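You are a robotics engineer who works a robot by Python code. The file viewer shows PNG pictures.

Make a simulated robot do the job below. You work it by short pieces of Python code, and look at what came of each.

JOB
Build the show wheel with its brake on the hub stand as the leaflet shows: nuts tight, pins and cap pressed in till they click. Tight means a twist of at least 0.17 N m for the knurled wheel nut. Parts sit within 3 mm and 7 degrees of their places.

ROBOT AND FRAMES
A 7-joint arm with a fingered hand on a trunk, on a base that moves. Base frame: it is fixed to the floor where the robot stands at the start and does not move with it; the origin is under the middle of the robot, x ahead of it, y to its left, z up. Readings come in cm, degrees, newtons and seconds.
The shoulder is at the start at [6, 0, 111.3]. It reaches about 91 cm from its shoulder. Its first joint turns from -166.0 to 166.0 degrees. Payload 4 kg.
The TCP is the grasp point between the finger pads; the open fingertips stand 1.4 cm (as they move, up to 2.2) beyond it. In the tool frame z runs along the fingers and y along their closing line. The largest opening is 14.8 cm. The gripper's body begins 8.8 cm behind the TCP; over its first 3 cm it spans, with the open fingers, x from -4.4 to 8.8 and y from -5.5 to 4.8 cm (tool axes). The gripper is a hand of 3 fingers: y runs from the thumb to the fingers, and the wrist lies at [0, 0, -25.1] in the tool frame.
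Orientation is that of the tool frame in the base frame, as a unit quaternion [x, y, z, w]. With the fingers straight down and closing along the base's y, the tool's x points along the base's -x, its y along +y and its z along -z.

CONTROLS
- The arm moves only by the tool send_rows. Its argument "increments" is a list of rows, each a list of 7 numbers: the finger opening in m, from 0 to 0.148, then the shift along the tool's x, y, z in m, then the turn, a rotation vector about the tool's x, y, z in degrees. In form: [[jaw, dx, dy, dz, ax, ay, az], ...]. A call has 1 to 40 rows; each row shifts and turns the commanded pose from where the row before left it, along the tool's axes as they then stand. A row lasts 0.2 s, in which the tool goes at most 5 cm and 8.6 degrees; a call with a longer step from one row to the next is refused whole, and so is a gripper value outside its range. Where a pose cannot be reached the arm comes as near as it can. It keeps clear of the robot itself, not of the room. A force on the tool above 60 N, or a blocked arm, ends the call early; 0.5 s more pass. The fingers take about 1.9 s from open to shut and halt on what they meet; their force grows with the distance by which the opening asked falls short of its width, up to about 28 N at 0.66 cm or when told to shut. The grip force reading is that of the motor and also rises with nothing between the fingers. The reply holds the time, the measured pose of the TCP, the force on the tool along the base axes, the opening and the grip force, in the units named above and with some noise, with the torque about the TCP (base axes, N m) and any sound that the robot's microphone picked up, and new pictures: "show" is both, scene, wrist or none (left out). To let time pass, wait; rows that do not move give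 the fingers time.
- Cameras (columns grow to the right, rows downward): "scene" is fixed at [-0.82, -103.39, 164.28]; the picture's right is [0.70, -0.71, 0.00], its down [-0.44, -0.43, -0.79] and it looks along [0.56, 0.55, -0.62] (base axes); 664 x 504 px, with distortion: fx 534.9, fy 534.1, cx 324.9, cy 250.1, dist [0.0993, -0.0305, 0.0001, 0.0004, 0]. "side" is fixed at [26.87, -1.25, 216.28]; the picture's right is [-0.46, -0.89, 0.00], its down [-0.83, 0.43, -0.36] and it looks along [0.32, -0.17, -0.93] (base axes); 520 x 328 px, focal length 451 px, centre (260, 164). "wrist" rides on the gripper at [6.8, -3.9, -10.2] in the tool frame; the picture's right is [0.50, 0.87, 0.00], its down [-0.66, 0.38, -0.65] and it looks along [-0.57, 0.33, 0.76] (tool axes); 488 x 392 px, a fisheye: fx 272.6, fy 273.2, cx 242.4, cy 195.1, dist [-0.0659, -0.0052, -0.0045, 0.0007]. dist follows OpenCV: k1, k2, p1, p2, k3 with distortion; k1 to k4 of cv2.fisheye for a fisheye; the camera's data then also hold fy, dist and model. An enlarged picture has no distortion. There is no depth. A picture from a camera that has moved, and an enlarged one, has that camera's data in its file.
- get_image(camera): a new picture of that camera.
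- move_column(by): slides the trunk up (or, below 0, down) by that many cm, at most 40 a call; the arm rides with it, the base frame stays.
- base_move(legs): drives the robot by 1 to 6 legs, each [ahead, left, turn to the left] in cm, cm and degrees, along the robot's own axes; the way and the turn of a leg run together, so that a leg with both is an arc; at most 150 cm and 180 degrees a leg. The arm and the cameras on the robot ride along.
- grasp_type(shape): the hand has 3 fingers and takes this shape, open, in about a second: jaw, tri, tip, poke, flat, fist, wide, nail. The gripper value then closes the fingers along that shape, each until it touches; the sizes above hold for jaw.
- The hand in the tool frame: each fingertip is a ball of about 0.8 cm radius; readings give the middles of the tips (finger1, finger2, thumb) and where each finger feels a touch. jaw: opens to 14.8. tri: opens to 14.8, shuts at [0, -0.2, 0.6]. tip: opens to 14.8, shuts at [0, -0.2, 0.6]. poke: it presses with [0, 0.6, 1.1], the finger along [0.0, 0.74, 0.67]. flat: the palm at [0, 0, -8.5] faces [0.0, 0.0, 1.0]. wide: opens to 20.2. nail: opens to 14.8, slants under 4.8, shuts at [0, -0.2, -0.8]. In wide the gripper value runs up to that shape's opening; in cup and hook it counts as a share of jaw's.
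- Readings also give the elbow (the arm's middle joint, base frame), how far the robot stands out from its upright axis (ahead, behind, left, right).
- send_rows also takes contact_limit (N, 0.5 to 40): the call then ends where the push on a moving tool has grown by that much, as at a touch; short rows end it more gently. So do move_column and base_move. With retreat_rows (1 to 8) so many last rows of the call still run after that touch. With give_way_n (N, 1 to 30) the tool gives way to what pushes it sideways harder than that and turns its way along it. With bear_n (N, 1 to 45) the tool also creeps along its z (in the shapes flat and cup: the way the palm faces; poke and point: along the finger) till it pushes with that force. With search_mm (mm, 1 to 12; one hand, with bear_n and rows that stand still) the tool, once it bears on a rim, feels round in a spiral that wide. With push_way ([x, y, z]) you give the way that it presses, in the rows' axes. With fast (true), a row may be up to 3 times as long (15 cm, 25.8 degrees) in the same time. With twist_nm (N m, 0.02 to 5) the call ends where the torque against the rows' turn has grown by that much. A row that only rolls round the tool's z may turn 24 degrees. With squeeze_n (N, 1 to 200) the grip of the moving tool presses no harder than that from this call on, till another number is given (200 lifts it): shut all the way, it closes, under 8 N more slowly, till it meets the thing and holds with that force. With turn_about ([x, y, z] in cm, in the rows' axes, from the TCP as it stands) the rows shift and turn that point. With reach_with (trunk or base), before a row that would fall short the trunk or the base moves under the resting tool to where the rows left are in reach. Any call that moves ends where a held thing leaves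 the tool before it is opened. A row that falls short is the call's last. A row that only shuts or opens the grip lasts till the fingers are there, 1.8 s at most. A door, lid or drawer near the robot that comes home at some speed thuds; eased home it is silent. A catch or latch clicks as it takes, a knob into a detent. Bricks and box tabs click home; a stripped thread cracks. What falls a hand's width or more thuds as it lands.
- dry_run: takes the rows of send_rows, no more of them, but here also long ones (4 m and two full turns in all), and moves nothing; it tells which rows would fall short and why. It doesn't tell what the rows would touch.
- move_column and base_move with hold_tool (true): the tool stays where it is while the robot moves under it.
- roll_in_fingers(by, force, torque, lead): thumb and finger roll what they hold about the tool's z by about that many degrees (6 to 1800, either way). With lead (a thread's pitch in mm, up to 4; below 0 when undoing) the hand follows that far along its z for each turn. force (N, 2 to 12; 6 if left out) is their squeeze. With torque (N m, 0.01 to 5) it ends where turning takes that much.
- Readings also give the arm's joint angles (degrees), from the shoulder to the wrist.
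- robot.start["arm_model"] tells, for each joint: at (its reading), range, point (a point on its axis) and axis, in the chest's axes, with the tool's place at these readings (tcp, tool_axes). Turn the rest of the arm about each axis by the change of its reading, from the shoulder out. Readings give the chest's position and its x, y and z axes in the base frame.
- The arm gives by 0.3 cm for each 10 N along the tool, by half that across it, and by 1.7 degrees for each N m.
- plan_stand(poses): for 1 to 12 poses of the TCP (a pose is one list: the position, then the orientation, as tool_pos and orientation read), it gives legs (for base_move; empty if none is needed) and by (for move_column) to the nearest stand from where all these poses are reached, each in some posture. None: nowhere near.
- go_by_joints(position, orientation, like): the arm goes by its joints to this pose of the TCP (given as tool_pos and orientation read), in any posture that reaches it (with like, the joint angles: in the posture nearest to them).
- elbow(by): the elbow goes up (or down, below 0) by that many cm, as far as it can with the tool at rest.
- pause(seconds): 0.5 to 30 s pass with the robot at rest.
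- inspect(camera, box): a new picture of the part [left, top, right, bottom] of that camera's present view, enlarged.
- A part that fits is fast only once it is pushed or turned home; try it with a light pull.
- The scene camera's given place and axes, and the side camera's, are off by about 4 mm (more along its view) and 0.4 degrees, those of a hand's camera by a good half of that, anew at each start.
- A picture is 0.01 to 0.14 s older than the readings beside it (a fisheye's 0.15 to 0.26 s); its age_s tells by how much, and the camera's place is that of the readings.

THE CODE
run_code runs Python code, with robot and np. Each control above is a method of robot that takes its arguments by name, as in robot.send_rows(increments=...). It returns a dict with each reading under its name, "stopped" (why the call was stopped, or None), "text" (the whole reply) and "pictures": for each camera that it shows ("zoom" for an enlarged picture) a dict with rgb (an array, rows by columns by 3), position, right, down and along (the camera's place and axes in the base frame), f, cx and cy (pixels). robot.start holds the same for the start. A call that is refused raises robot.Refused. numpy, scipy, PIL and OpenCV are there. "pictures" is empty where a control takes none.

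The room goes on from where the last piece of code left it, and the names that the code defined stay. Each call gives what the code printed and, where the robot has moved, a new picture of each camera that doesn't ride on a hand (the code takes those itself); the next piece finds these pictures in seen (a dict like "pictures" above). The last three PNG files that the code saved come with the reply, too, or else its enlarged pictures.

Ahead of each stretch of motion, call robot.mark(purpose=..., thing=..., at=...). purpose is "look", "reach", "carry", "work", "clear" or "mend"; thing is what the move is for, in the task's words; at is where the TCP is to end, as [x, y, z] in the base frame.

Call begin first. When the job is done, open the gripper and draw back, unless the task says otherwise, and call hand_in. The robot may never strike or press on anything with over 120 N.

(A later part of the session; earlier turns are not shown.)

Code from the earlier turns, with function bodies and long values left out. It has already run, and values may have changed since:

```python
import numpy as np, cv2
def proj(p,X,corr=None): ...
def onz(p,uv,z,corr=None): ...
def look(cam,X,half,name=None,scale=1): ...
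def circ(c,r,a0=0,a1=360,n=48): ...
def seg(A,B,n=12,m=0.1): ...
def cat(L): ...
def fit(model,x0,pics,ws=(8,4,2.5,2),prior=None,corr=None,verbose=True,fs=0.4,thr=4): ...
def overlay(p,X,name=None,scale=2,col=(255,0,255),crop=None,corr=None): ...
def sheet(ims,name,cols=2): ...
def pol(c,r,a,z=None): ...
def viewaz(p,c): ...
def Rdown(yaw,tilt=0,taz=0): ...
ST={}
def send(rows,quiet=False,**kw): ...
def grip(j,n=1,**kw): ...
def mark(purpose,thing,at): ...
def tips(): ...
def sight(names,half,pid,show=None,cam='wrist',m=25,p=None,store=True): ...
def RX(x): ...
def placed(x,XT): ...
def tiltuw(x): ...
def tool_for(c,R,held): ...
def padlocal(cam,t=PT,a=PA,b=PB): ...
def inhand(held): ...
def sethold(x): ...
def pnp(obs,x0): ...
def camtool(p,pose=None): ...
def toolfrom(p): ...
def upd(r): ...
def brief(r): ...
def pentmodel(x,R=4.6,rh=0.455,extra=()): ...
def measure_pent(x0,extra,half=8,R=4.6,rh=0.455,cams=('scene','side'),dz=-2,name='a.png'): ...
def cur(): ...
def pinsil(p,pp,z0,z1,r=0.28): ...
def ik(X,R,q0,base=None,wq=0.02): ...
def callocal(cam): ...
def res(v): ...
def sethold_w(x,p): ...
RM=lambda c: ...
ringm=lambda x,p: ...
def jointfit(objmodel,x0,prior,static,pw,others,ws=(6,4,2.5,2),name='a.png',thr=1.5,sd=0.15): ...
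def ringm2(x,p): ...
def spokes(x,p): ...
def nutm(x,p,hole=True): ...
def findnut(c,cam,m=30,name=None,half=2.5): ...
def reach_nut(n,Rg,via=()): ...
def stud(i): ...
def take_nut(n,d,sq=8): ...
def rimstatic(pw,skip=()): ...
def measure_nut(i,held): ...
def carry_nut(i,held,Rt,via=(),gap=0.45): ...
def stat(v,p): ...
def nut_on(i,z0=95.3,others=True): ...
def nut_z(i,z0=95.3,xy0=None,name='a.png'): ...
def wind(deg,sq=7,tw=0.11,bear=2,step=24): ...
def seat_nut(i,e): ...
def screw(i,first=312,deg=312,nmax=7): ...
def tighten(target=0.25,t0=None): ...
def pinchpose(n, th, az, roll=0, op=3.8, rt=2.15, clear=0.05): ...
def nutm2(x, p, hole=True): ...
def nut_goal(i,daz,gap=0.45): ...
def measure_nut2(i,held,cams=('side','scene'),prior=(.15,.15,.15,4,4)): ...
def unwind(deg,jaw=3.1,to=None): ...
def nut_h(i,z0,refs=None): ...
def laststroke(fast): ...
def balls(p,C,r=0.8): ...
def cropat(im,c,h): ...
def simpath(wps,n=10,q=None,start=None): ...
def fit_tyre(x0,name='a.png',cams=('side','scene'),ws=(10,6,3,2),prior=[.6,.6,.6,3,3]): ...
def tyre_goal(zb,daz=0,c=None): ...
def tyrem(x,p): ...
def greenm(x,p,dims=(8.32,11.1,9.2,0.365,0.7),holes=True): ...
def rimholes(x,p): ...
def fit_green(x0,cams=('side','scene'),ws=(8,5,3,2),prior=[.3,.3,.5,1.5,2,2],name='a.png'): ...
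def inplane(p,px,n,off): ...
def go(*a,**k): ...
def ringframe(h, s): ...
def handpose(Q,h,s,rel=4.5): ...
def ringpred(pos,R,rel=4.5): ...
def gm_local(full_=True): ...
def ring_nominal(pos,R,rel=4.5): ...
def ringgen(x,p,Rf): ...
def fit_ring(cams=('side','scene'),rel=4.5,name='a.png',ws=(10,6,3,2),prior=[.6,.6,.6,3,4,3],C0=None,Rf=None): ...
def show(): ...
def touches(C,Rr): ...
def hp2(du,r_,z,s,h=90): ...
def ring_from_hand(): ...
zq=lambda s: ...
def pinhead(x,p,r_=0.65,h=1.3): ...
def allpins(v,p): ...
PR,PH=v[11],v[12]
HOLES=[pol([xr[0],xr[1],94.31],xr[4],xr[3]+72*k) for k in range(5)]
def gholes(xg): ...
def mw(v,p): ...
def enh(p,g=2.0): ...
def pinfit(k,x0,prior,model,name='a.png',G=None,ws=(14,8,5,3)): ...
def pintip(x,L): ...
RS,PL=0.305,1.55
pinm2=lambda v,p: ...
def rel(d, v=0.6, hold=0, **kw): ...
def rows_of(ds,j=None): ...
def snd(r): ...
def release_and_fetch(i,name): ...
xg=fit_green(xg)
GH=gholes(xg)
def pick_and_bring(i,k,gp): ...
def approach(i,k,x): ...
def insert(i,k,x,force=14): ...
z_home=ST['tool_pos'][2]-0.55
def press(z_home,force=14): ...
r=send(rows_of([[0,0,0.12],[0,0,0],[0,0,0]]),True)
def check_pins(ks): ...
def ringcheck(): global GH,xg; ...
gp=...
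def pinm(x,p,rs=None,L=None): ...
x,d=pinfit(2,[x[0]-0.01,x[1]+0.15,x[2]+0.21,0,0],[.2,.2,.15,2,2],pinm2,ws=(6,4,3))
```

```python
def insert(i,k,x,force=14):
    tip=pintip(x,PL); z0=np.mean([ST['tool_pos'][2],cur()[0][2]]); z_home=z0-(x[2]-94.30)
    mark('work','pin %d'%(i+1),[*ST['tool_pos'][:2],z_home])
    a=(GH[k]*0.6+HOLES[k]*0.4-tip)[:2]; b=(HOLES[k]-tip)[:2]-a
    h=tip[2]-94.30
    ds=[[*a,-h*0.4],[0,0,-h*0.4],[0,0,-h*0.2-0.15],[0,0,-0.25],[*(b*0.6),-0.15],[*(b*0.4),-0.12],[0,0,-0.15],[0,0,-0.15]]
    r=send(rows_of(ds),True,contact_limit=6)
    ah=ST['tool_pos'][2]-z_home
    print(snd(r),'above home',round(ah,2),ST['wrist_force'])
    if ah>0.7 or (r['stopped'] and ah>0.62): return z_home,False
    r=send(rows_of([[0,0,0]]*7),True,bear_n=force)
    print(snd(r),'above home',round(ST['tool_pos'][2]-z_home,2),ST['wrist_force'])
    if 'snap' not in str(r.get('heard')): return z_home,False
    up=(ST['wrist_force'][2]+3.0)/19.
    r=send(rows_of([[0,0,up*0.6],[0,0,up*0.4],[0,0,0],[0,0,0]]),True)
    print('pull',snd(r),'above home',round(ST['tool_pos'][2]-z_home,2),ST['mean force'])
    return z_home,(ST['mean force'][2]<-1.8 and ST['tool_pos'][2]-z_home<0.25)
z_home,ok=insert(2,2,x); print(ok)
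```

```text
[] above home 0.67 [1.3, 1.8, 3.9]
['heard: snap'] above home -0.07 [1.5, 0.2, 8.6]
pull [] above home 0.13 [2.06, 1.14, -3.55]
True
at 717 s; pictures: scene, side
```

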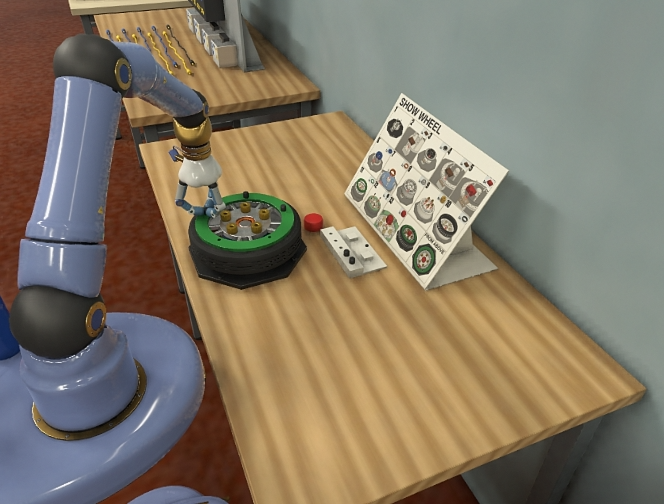

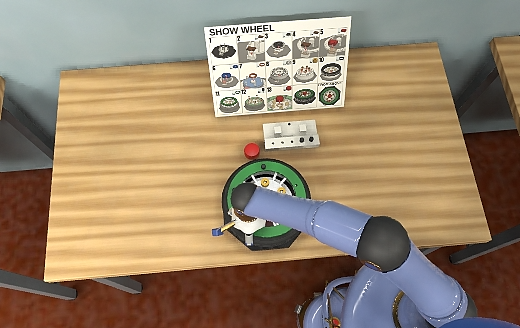

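```python
gp=release_and_fetch(3,'pin 3'); check_pins([2]); ringcheck()
pinm.arc=(-5,40)
x=pick_and_bring(3,3,gp)
```

```text
hover err [-0.222 -0.263  1.708]
[ 54.185 -12.326  95.65 ] [('scene', 50, 50, 0.14), ('side', 49, 50, 0.1)]
pin at hole 2 [-0.04   0.001  1.34 ]
[ 59.024 -20.195  94.3   -22.14   -0.009   0.037] [('side', 184, 210, 0.33), ('scene', 181, 210, 0.25)]
0 [0.016 0.046] 0.049
1 [-0.056  0.027] 0.063
2 [-0.061 -0.047] 0.077
3 [ 0.009 -0.075] 0.075
4 [ 0.056 -0.017] 0.059
[72.07, -39.67, 87.59] 1.05 15.9 [[0.55, 0.29, -0.76], [-0.58, 0.37, -0.61], [0.08, -0.86, -0.72]]
head bottom in hand [-0.049 -0.022  0.327]
[49.94, -22.19, 96.97] [[0.61, 0.3, -0.65], [-0.59, 0.28, -0.66], [0.03, -0.79, -0.73]] 16.1
[ 50.165 -22.184  96.8    -0.153   4.751  -0.338   0.247   0.517  -0.003   0.006  -0.014] [('wrist', 46, 66, 0.64), ('scene', 62, 62, 0.28)]
tip-green [-0.048  0.212  0.945] tip-rim [-0.039  0.137  0.945] tilt [-0.153  4.751]
at 730 s; pictures: scene, side, a.png
```

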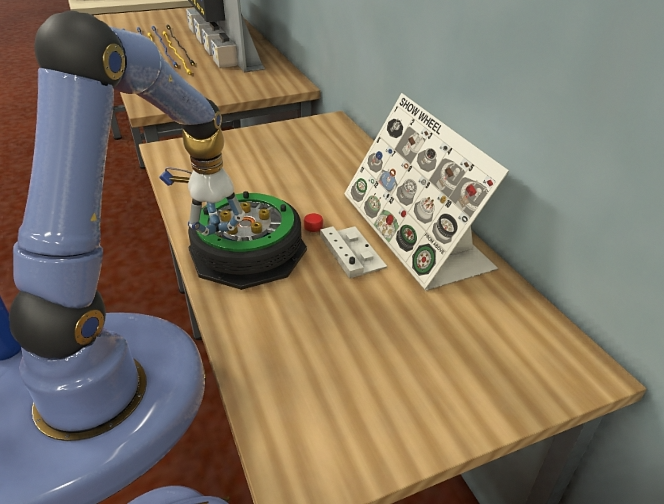

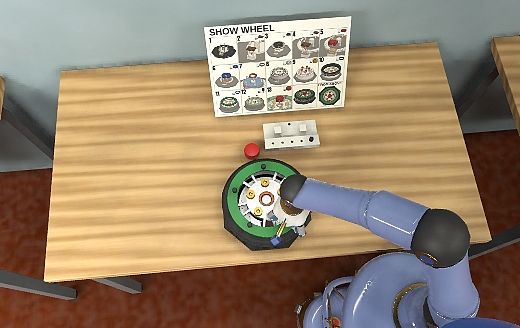

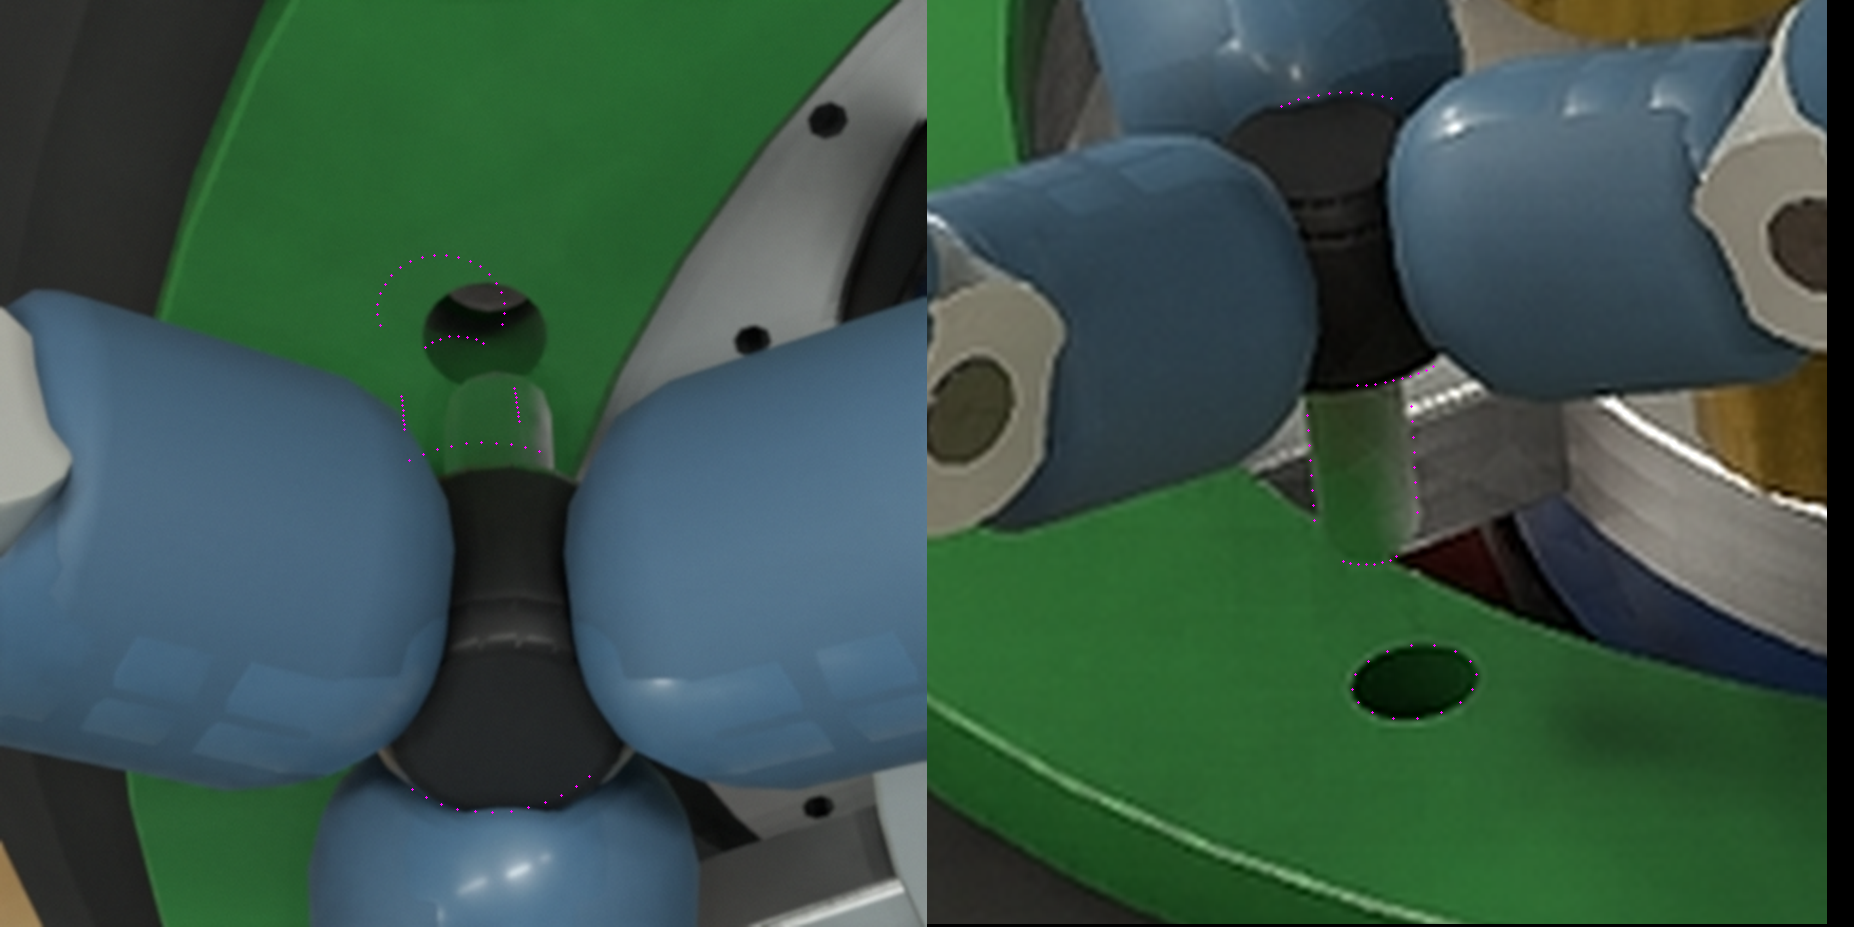

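```python
def pinfit(k,x0,prior,model,name='a.png',G=None,ws=(6,4,3)):
    G=GH[k] if G is None else G
    ps=look('scene',G+[0,0,1.6],2.2); zw=look('wrist',G+[0,0,1.6],2.0)
    n=len(x0)
    def st(p):
        a=viewaz(p,G); return circ(G,0.368,a-110,a+110,n=20) if p['cam']=='wrist' else circ(G,0.368,n=16)
    # coarse: put the wrist's hole arc on the strongest green/non-green step
    im=zw['rgb'].astype(float); g=im[...,1]-0.5*(im[...,0]+im[...,2])
    from scipy.ndimage import map_coordinates as mc
    a=viewaz(zw,G); po=proj(zw,circ(G,0.41,a-100,a+100,n=30)[0]); pi_=proj(zw,circ(G,0.33,a-100,a+100,n=30)[0])
    best=max(((np.mean(mc(g,[po[:,1]+dy,po[:,0]+dx],order=1)-mc(g,[pi_[:,1]+dy,pi_[:,0]+dx],order=1)),dx,dy) for dx in range(-36,37,1) for dy in range(-36,37,1)))
    c0=proj(zw,G[None])[0]; w0=np.ravel(onz(zw,c0+best[1:],G[2]))-G
    def m(v,p):
        X,Tn=cat([model(v[:n],p),st(p)])
        d=v[n:n+3] if p['cam']=='wrist' else v[n+3:n+6]
        return X+d,Tn
    # coarse for the pin: try a grid of starts, keep the one whose outline lies on most edge
    from scipy.ndimage import gaussian_gradient_magnitude as ggm
    E={p['cam']:np.sqrt(sum(ggm(p['rgb'][...,c].astype(float),2.0 if p['cam']=='wrist' else 1.0)**2 for c in range(3))) for p in(zw,ps)}
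    base={p['cam']:model(np.array(x0,float),p)[0]+(w0 if p['cam']=='wrist' else 0) for p in (zw,ps)}
    gr=np.arange(-0.36,0.361,0.04); D=np.array([[i,j,l] for i in gr for j in gr for l in gr[3:-3]]); sc=np.zeros(len(D))
    for p in (zw,ps):
        B=base[p['cam']]; uv=proj(p,(B[None]+D[:,None]).reshape(-1,3))
        e=mc(E[p['cam']],[uv[:,1],uv[:,0]],order=1).reshape(len(D),-1); sc+=np.sqrt(e).mean(1)/np.sqrt(e).mean()
    x1=np.array(x0,float); x1[:3]+=D[np.argmax(sc)]
    v=fit(m,np.r_[x1,w0,0,0,0],[zw,ps],ws=ws,prior=list(prior)+[.08,.08,.08,.03,.03,.03],thr=1.0)
    if name:
        c=proj(ps,(G+[0,0,1.6])[None])[0]
        i1=overlay(zw,m(v,zw)[0],scale=1.9); i2=overlay(ps,m(v,ps)[0],scale=6,crop=(int(c[0])-75,int(c[1])-77,int(c[0])+75,int(c[1])+77))
        sheet([i1,i2],name,2)
    return v[:n],v[n:]
x,d=pinfit(3,[50.0,-22.25,96.75,0,0],[.1,.1,.1,1.5,1.5],pinm2)
print('tip-green',pintip(x,PL)-GH[3],'tip-rim',pintip(x,PL)-HOLES[3],'tilt',x[3:5])
```

```text
[ 50.054 -22.228  96.862   0.042   0.755   0.11    0.051   0.121  -0.003  -0.009  -0.001] [('wrist', 64, 66, 0.22), ('scene', 62, 62, 0.19)]
tip-green [-0.051  0.173  1.002] tip-rim [-0.043  0.099  1.002] tilt [0.042 0.755]
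at 730 s; pictures: a.png
```

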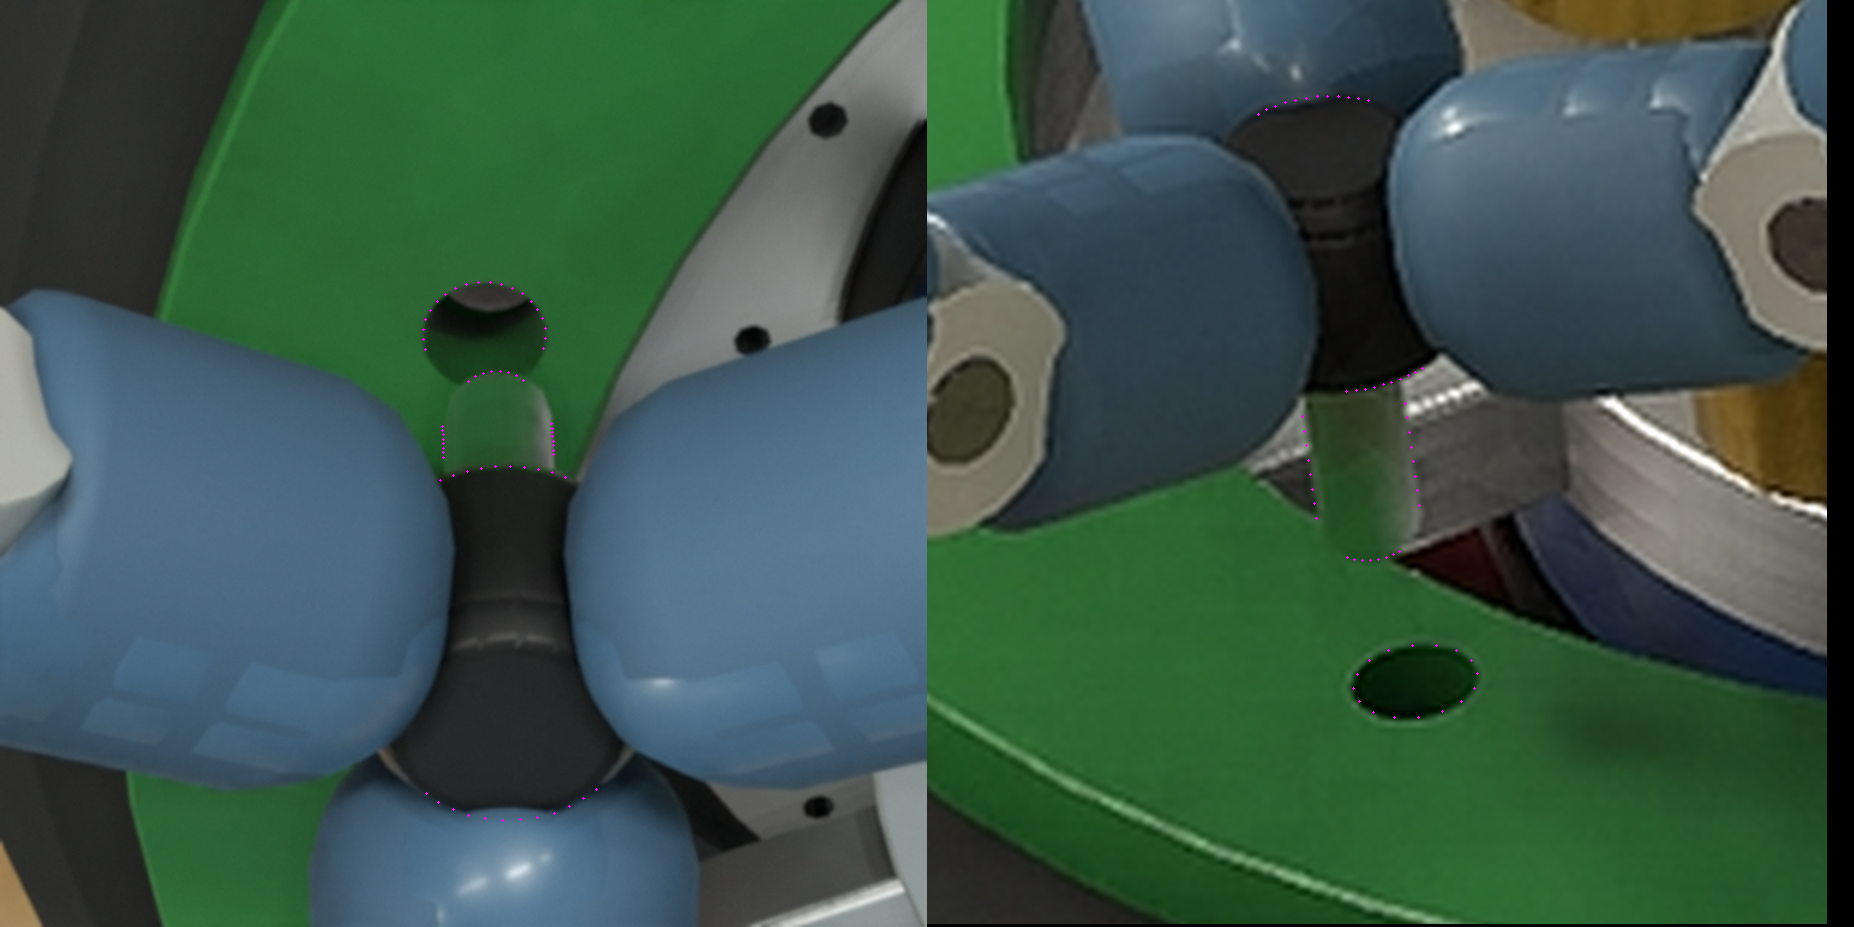

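```python
def insert(i,k,x,force=14):
    tip=pintip(x,PL); z0=np.mean([ST['tool_pos'][2],cur()[0][2]]); z_home=z0-(x[2]-94.30)
    mark('work','pin %d'%(i+1),[*ST['tool_pos'][:2],z_home])
    a=(GH[k]*0.6+HOLES[k]*0.4-tip)[:2]; b=(HOLES[k]-tip)[:2]-a
    h=tip[2]-94.30
    ds=[[*a,-h*0.4],[0,0,-h*0.4],[0,0,-h*0.2-0.15],[0,0,-0.25],[*(b*0.6),-0.15],[*(b*0.4),-0.12],[0,0,-0.15],[0,0,-0.15]]
    r=send(rows_of(ds),True,contact_limit=6)
    ah=ST['tool_pos'][2]-z_home
    print(snd(r),'above home',round(ah,2),ST['wrist_force'])
    if ah>0.8 or (r['stopped'] and ah>0.65): return z_home,False
    r=send(rows_of([[0,0,0]]*8),True,bear_n=force)
    print(snd(r),'above home',round(ST['tool_pos'][2]-z_home,2),ST['wrist_force'])
    if 'snap' not in str(r.get('heard')): return z_home,False
    up=(ST['wrist_force'][2]+2.3)/19.5
    r=send(rows_of([[0,0,up*0.6],[0,0,up*0.4],[0,0,0],[0,0,0]]),True)
    print('pull',snd(r),'above home',round(ST['tool_pos'][2]-z_home,2),ST['mean force'])
    return z_home,(ST['mean force'][2]<-1.5 and ST['tool_pos'][2]-z_home<0.25)
z_home,ok=insert(3,3,x); print(ok)
```

```text
[] above home 0.63 [-0.4, 0.4, 3.8]
['heard: snap'] above home -0.08 [-0.4, -0.9, 11.3]
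pull [] above home -0.06 [1.29, 1.38, -4.3]
True
at 735 s; pictures: scene, side
```

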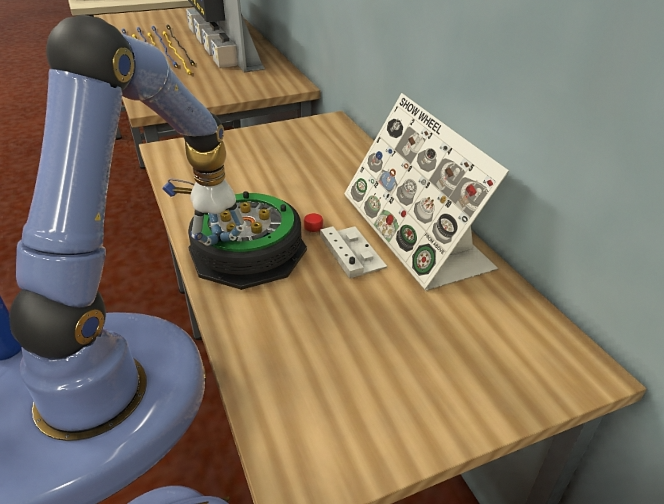

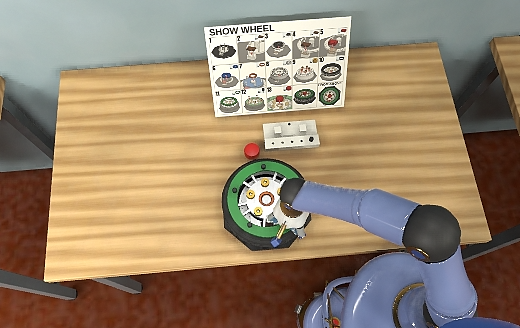

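```python
gp=release_and_fetch(4,'pin 4'); check_pins([0,1,2,3]); ringcheck()
ims=[]
for k in range(4):
    p=look('scene',HOLES[k],2); c=proj(p,(HOLES[k]+[0,0,0.6])[None])[0]
    ims.append(overlay(p,pinhead(HOLES[k]+[0,0,PH-0.02],p,PR,PH)[0][::3],scale=7,crop=(int(c[0])-32,int(c[1])-36,int(c[0])+32,int(c[1])+36)))
sheet(ims,'b.png',4)
```

```text
hover err [-0.051  0.054  1.921]
[ 67.549 -23.69   95.574] [('scene', 50, 50, 0.13), ('side', 50, 50, 0.08)]
pin at hole 0 [0.013 0.021 1.264]
[ 65.011 -13.145  95.587] [('scene', 50, 50, 0.08), ('side', 50, 50, 0.16)]
pin at hole 1 [-0.005  0.039  1.277]
[ 54.189 -12.328  95.652] [('scene', 50, 50, 0.12), ('side', 49, 50, 0.04)]
pin at hole 2 [-0.036  0.     1.342]
[ 50.083 -22.343  95.58 ] [('scene', 46, 50, 0.13), ('side', 49, 50, 0.1)]
pin at hole 3 [ 0.006 -0.017  1.27 ]
[ 59.023 -20.196  94.302 -22.13   -0.002   0.066] [('side', 178, 210, 0.35), ('scene', 167, 210, 0.28)]
0 [0.016 0.046] 0.049
1 [-0.059  0.027] 0.065
2 [-0.063 -0.049] 0.08
3 [ 0.008 -0.078] 0.078
4 [ 0.057 -0.019] 0.06
at 740 s; pictures: scene, side, a.png, b.png
```

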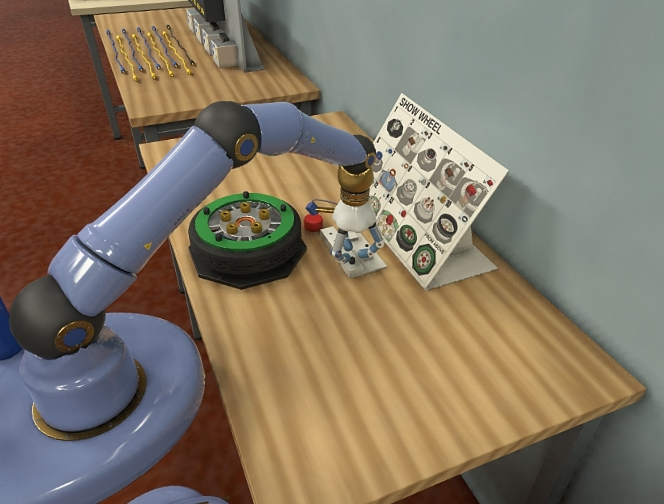

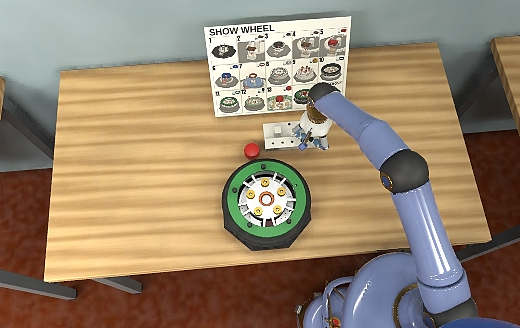

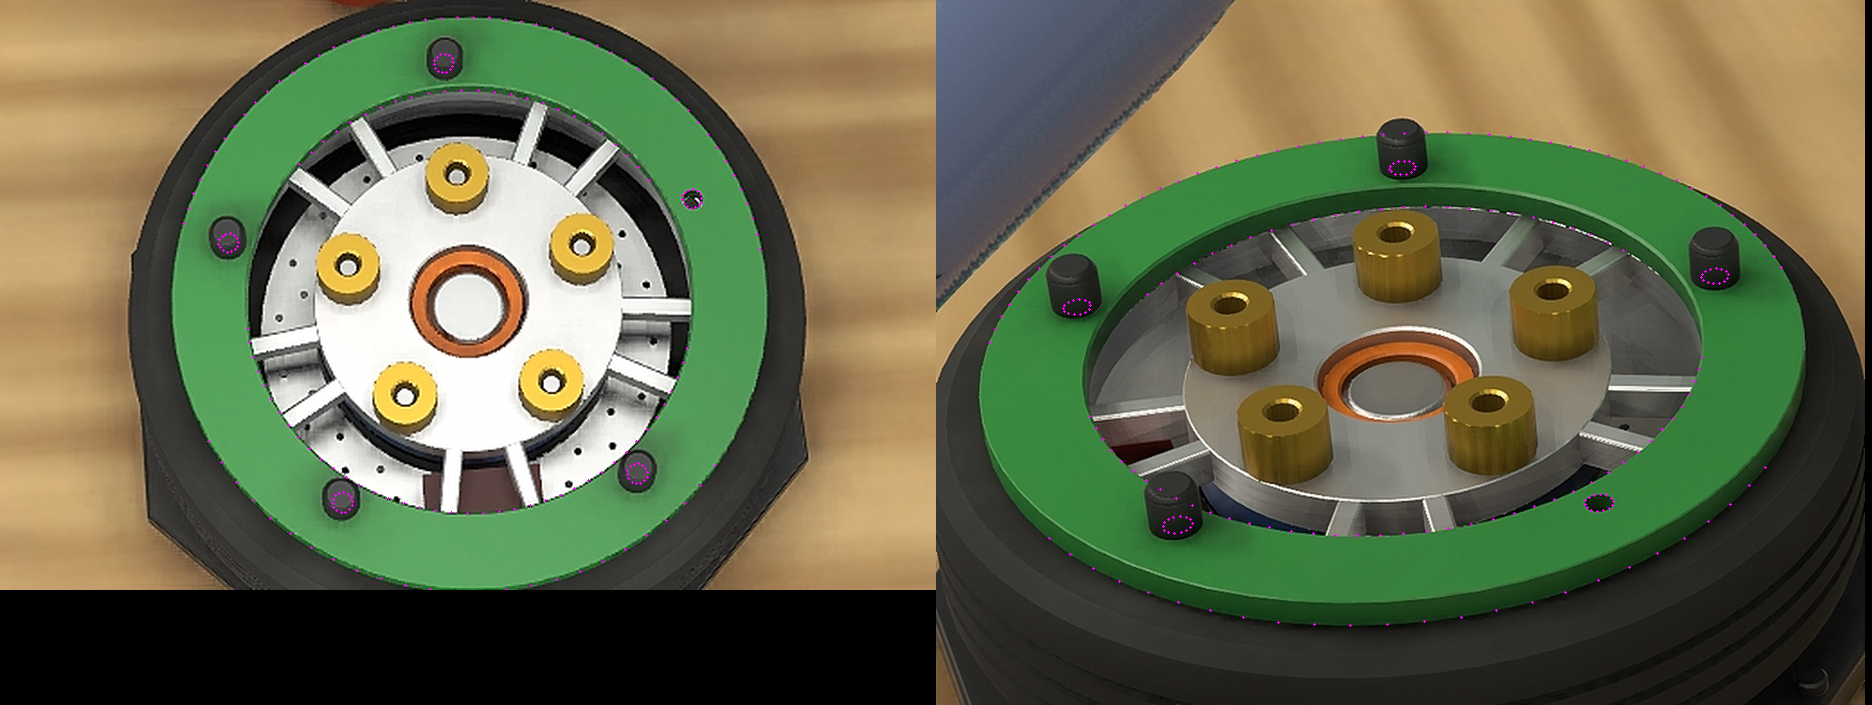

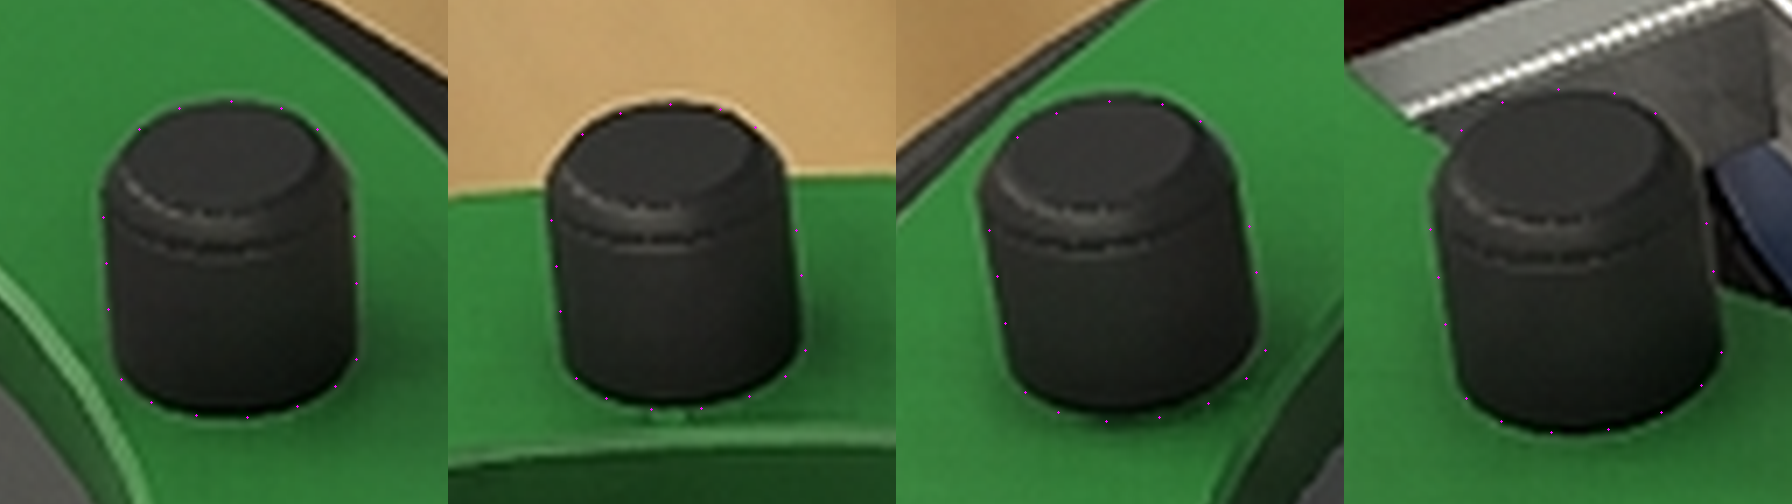

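```python
pinm.arc=(-30,20)
x=pick_and_bring(4,4,gp)
```

```text
[70.95, -42.68, 87.48] 1.06 11.6 [[0.65, 0.26, -0.65], [-0.49, 0.3, -0.77], [0.1, -0.83, -0.9]]
head bottom in hand [0.195 0.035 0.224]
[58.4, -29.61, 96.39] [[0.67, 0.32, -0.75], [-0.5, 0.13, -0.88], [0.15, -0.78, -0.8]] 11.2
[ 58.382 -29.404  96.291   0.457   0.091   0.043   0.021  -0.007  -0.01   -0.005  -0.005] [('wrist', 63, 66, 0.32), ('scene', 62, 62, 0.14)]
tip-green [ 0.02  -0.013  0.431] tip-rim [ 0.076 -0.031  0.431] tilt [0.457 0.091]
at 747 s; pictures: scene, side, a.png
```

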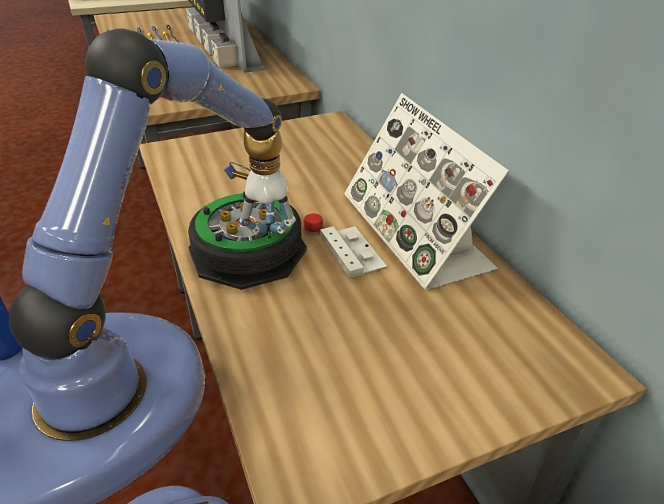

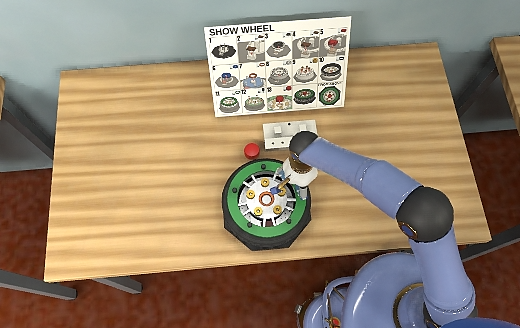

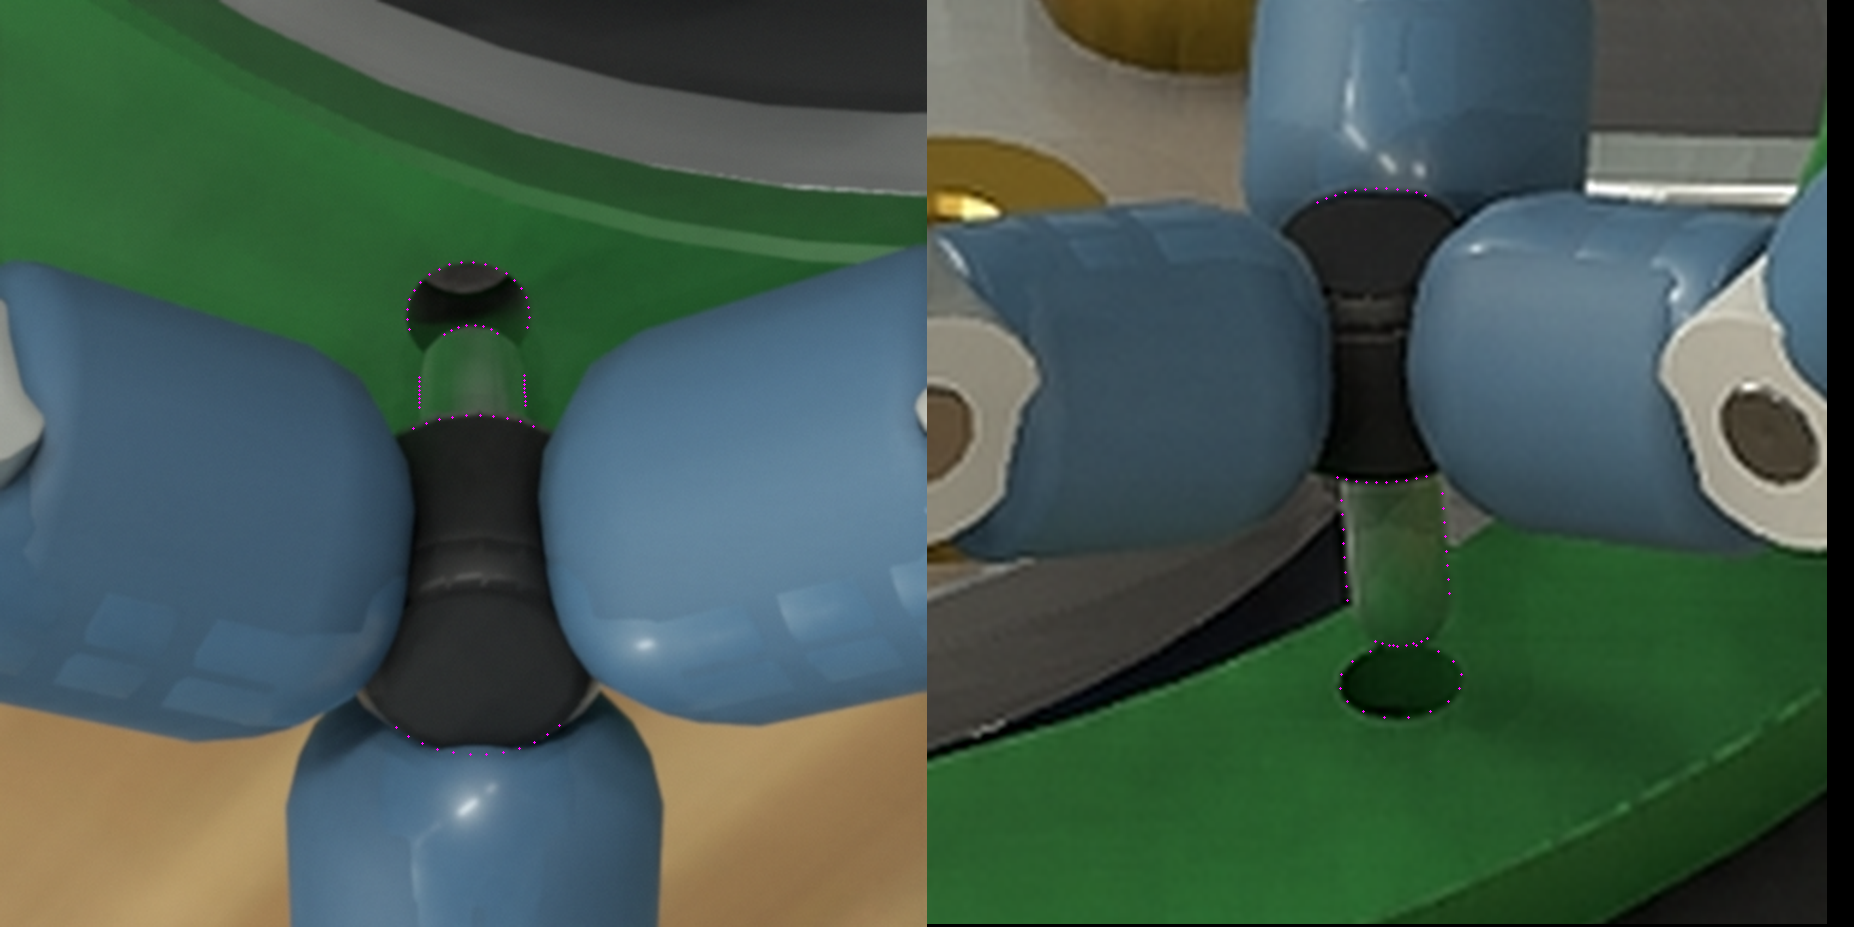

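```python
z_home,ok=insert(4,4,x); print(ok)
```

```text
[] above home 0.74 [2.0, 2.6, 2.3]
['heard: snap'] above home 0.06 [1.9, 0.9, 9.9]
pull [] above home 0.11 [1.01, 2.72, -3.35]
True
at 752 s; pictures: scene, side
```

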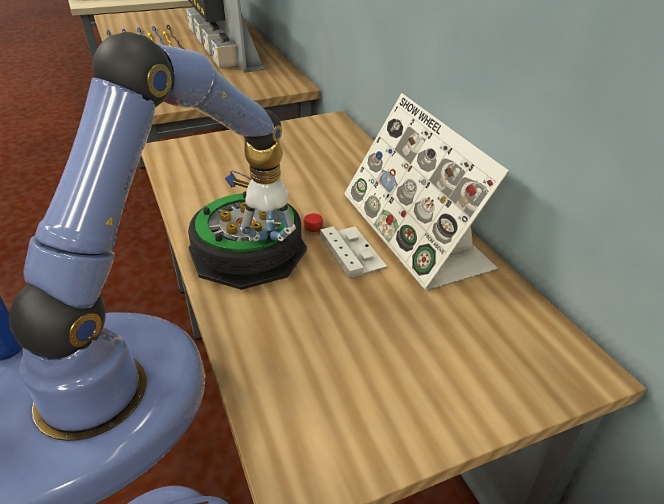

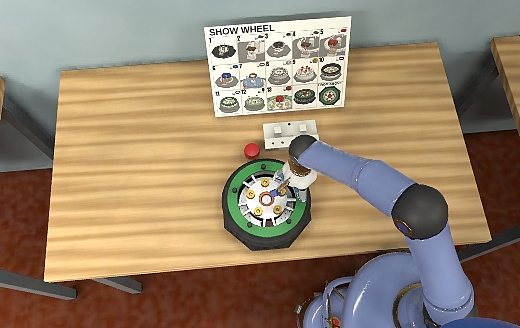

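```python
mark('clear','pin 5',np.array(ST['tool_pos']))
r=grip(2.2,1,quiet=True); r=send(rows_of([[0,0,0]]),True)
ims=[]
for k in (2,4):
    p=look('scene',HOLES[k],2); c=proj(p,(HOLES[k]+[0,0,0.6])[None])[0]
    xp=fit(lambda v,p:pinhead(v,p,PR,PH),HOLES[k]+[0,0,PH],[p],ws=(5,3,2),prior=[.02,.02,.2],thr=2); print(k,xp-HOLES[k])
    ims.append(overlay(p,pinhead(HOLES[k]+[0,0,PH-0.02],p,PR,PH)[0][::2],scale=9,crop=(int(c[0])-45,int(c[1])-45,int(c[0])+45,int(c[1])+45)))
sheet(ims,'b.png',2)
```

```text
[ 54.196 -12.32   95.647] [('scene', 50, 50, 0.13)]
2 [-0.029  0.007  1.337]
[ 58.314 -29.373  95.582] [('scene', 50, 50, 0.2)]
4 [ 0.011 -0.013  1.272]
at 753 s; pictures: scene, side, b.png
```

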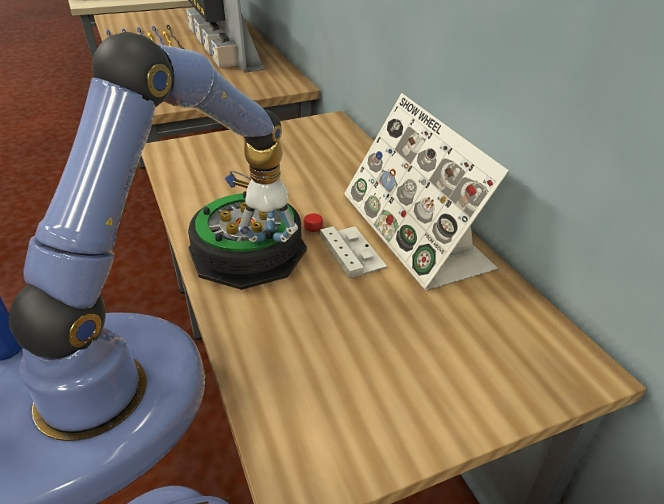

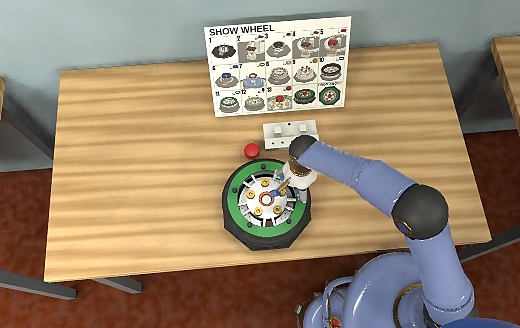

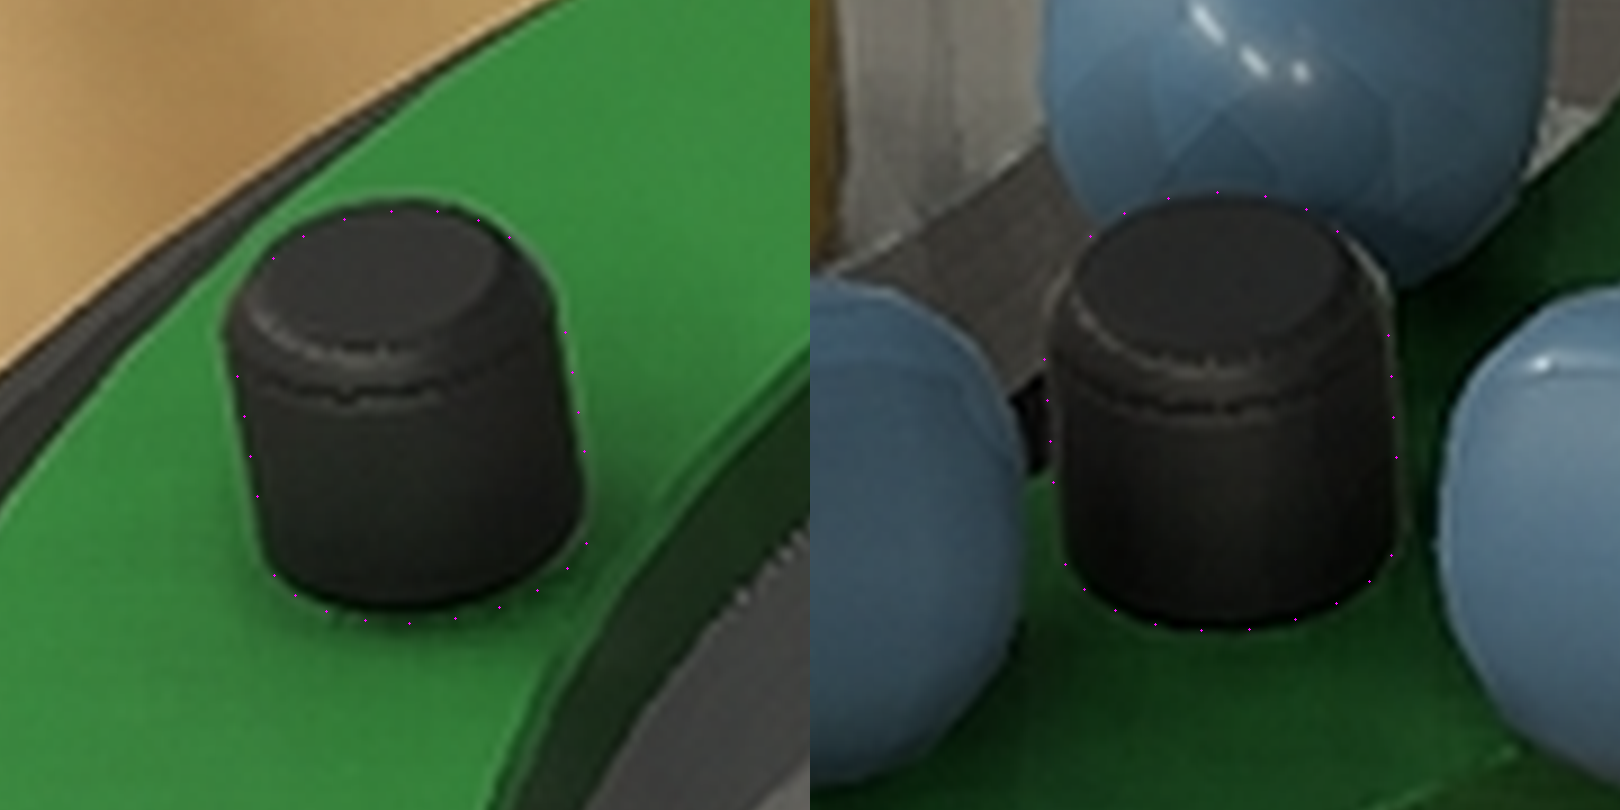

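```python
pos,R=cur(); pt=np.array([54.19,-12.33,95.85]); R3=Rdown(-112)
mark('mend','pin 3',pt-[0,0,0.4])
W=[(np.r_[pos[:2],97.3],R,2.2),(np.r_[pt[:2],97.3],R3,0.0),(pt,R3,0.0)]
r=go(W,v=2.2,w=7,blend=1.0,hold=2,quiet=True); show()
pos,R=cur(); print(pos-pt, tips().mean(0)-pt)
p=look('scene',HOLES[2]+[0,0,1],2); c=proj(p,(HOLES[2]+[0,0,1.4])[None])[0]
zw=look('wrist',HOLES[2]+[0,0,1.6],2.2)
sheet([overlay(zw,pinhead(pt-[0,0,0.2],zw,PR,PH)[0],scale=1.9),overlay(p,pinhead(pt-[0,0,0.2],p,PR,PH)[0],scale=6,crop=(int(c[0])-75,int(c[1])-77,int(c[0])+75,int(c[1])+77))],'a.png',2)
```

```text
{'stopped': None, 't': 756.6, 'tool_pos': [54.09, -12.43, 95.77], 'mean force': [-0.36, -0.26, -0.23], 'wrist_force': [-1.4, 0.6, -0.7], 'wrist_torque': [-0.04, 0.0, 0.0], 'gripper_width': 0.0, 'finger_force': 16.4, 'fingertips': [[0.52, 0.31, -0.79], [-0.58, 0.25, -0.75], [0.04, -0.59, -0.89]], 'joint angles': [-55.2, 35.0, 2.8, 90.7, -2.4, 54.6, 57.9]}
[-0.043 -0.083  0.009] [-0.054 -0.082  0.819]
at 757 s; pictures: scene, side, a.png
```

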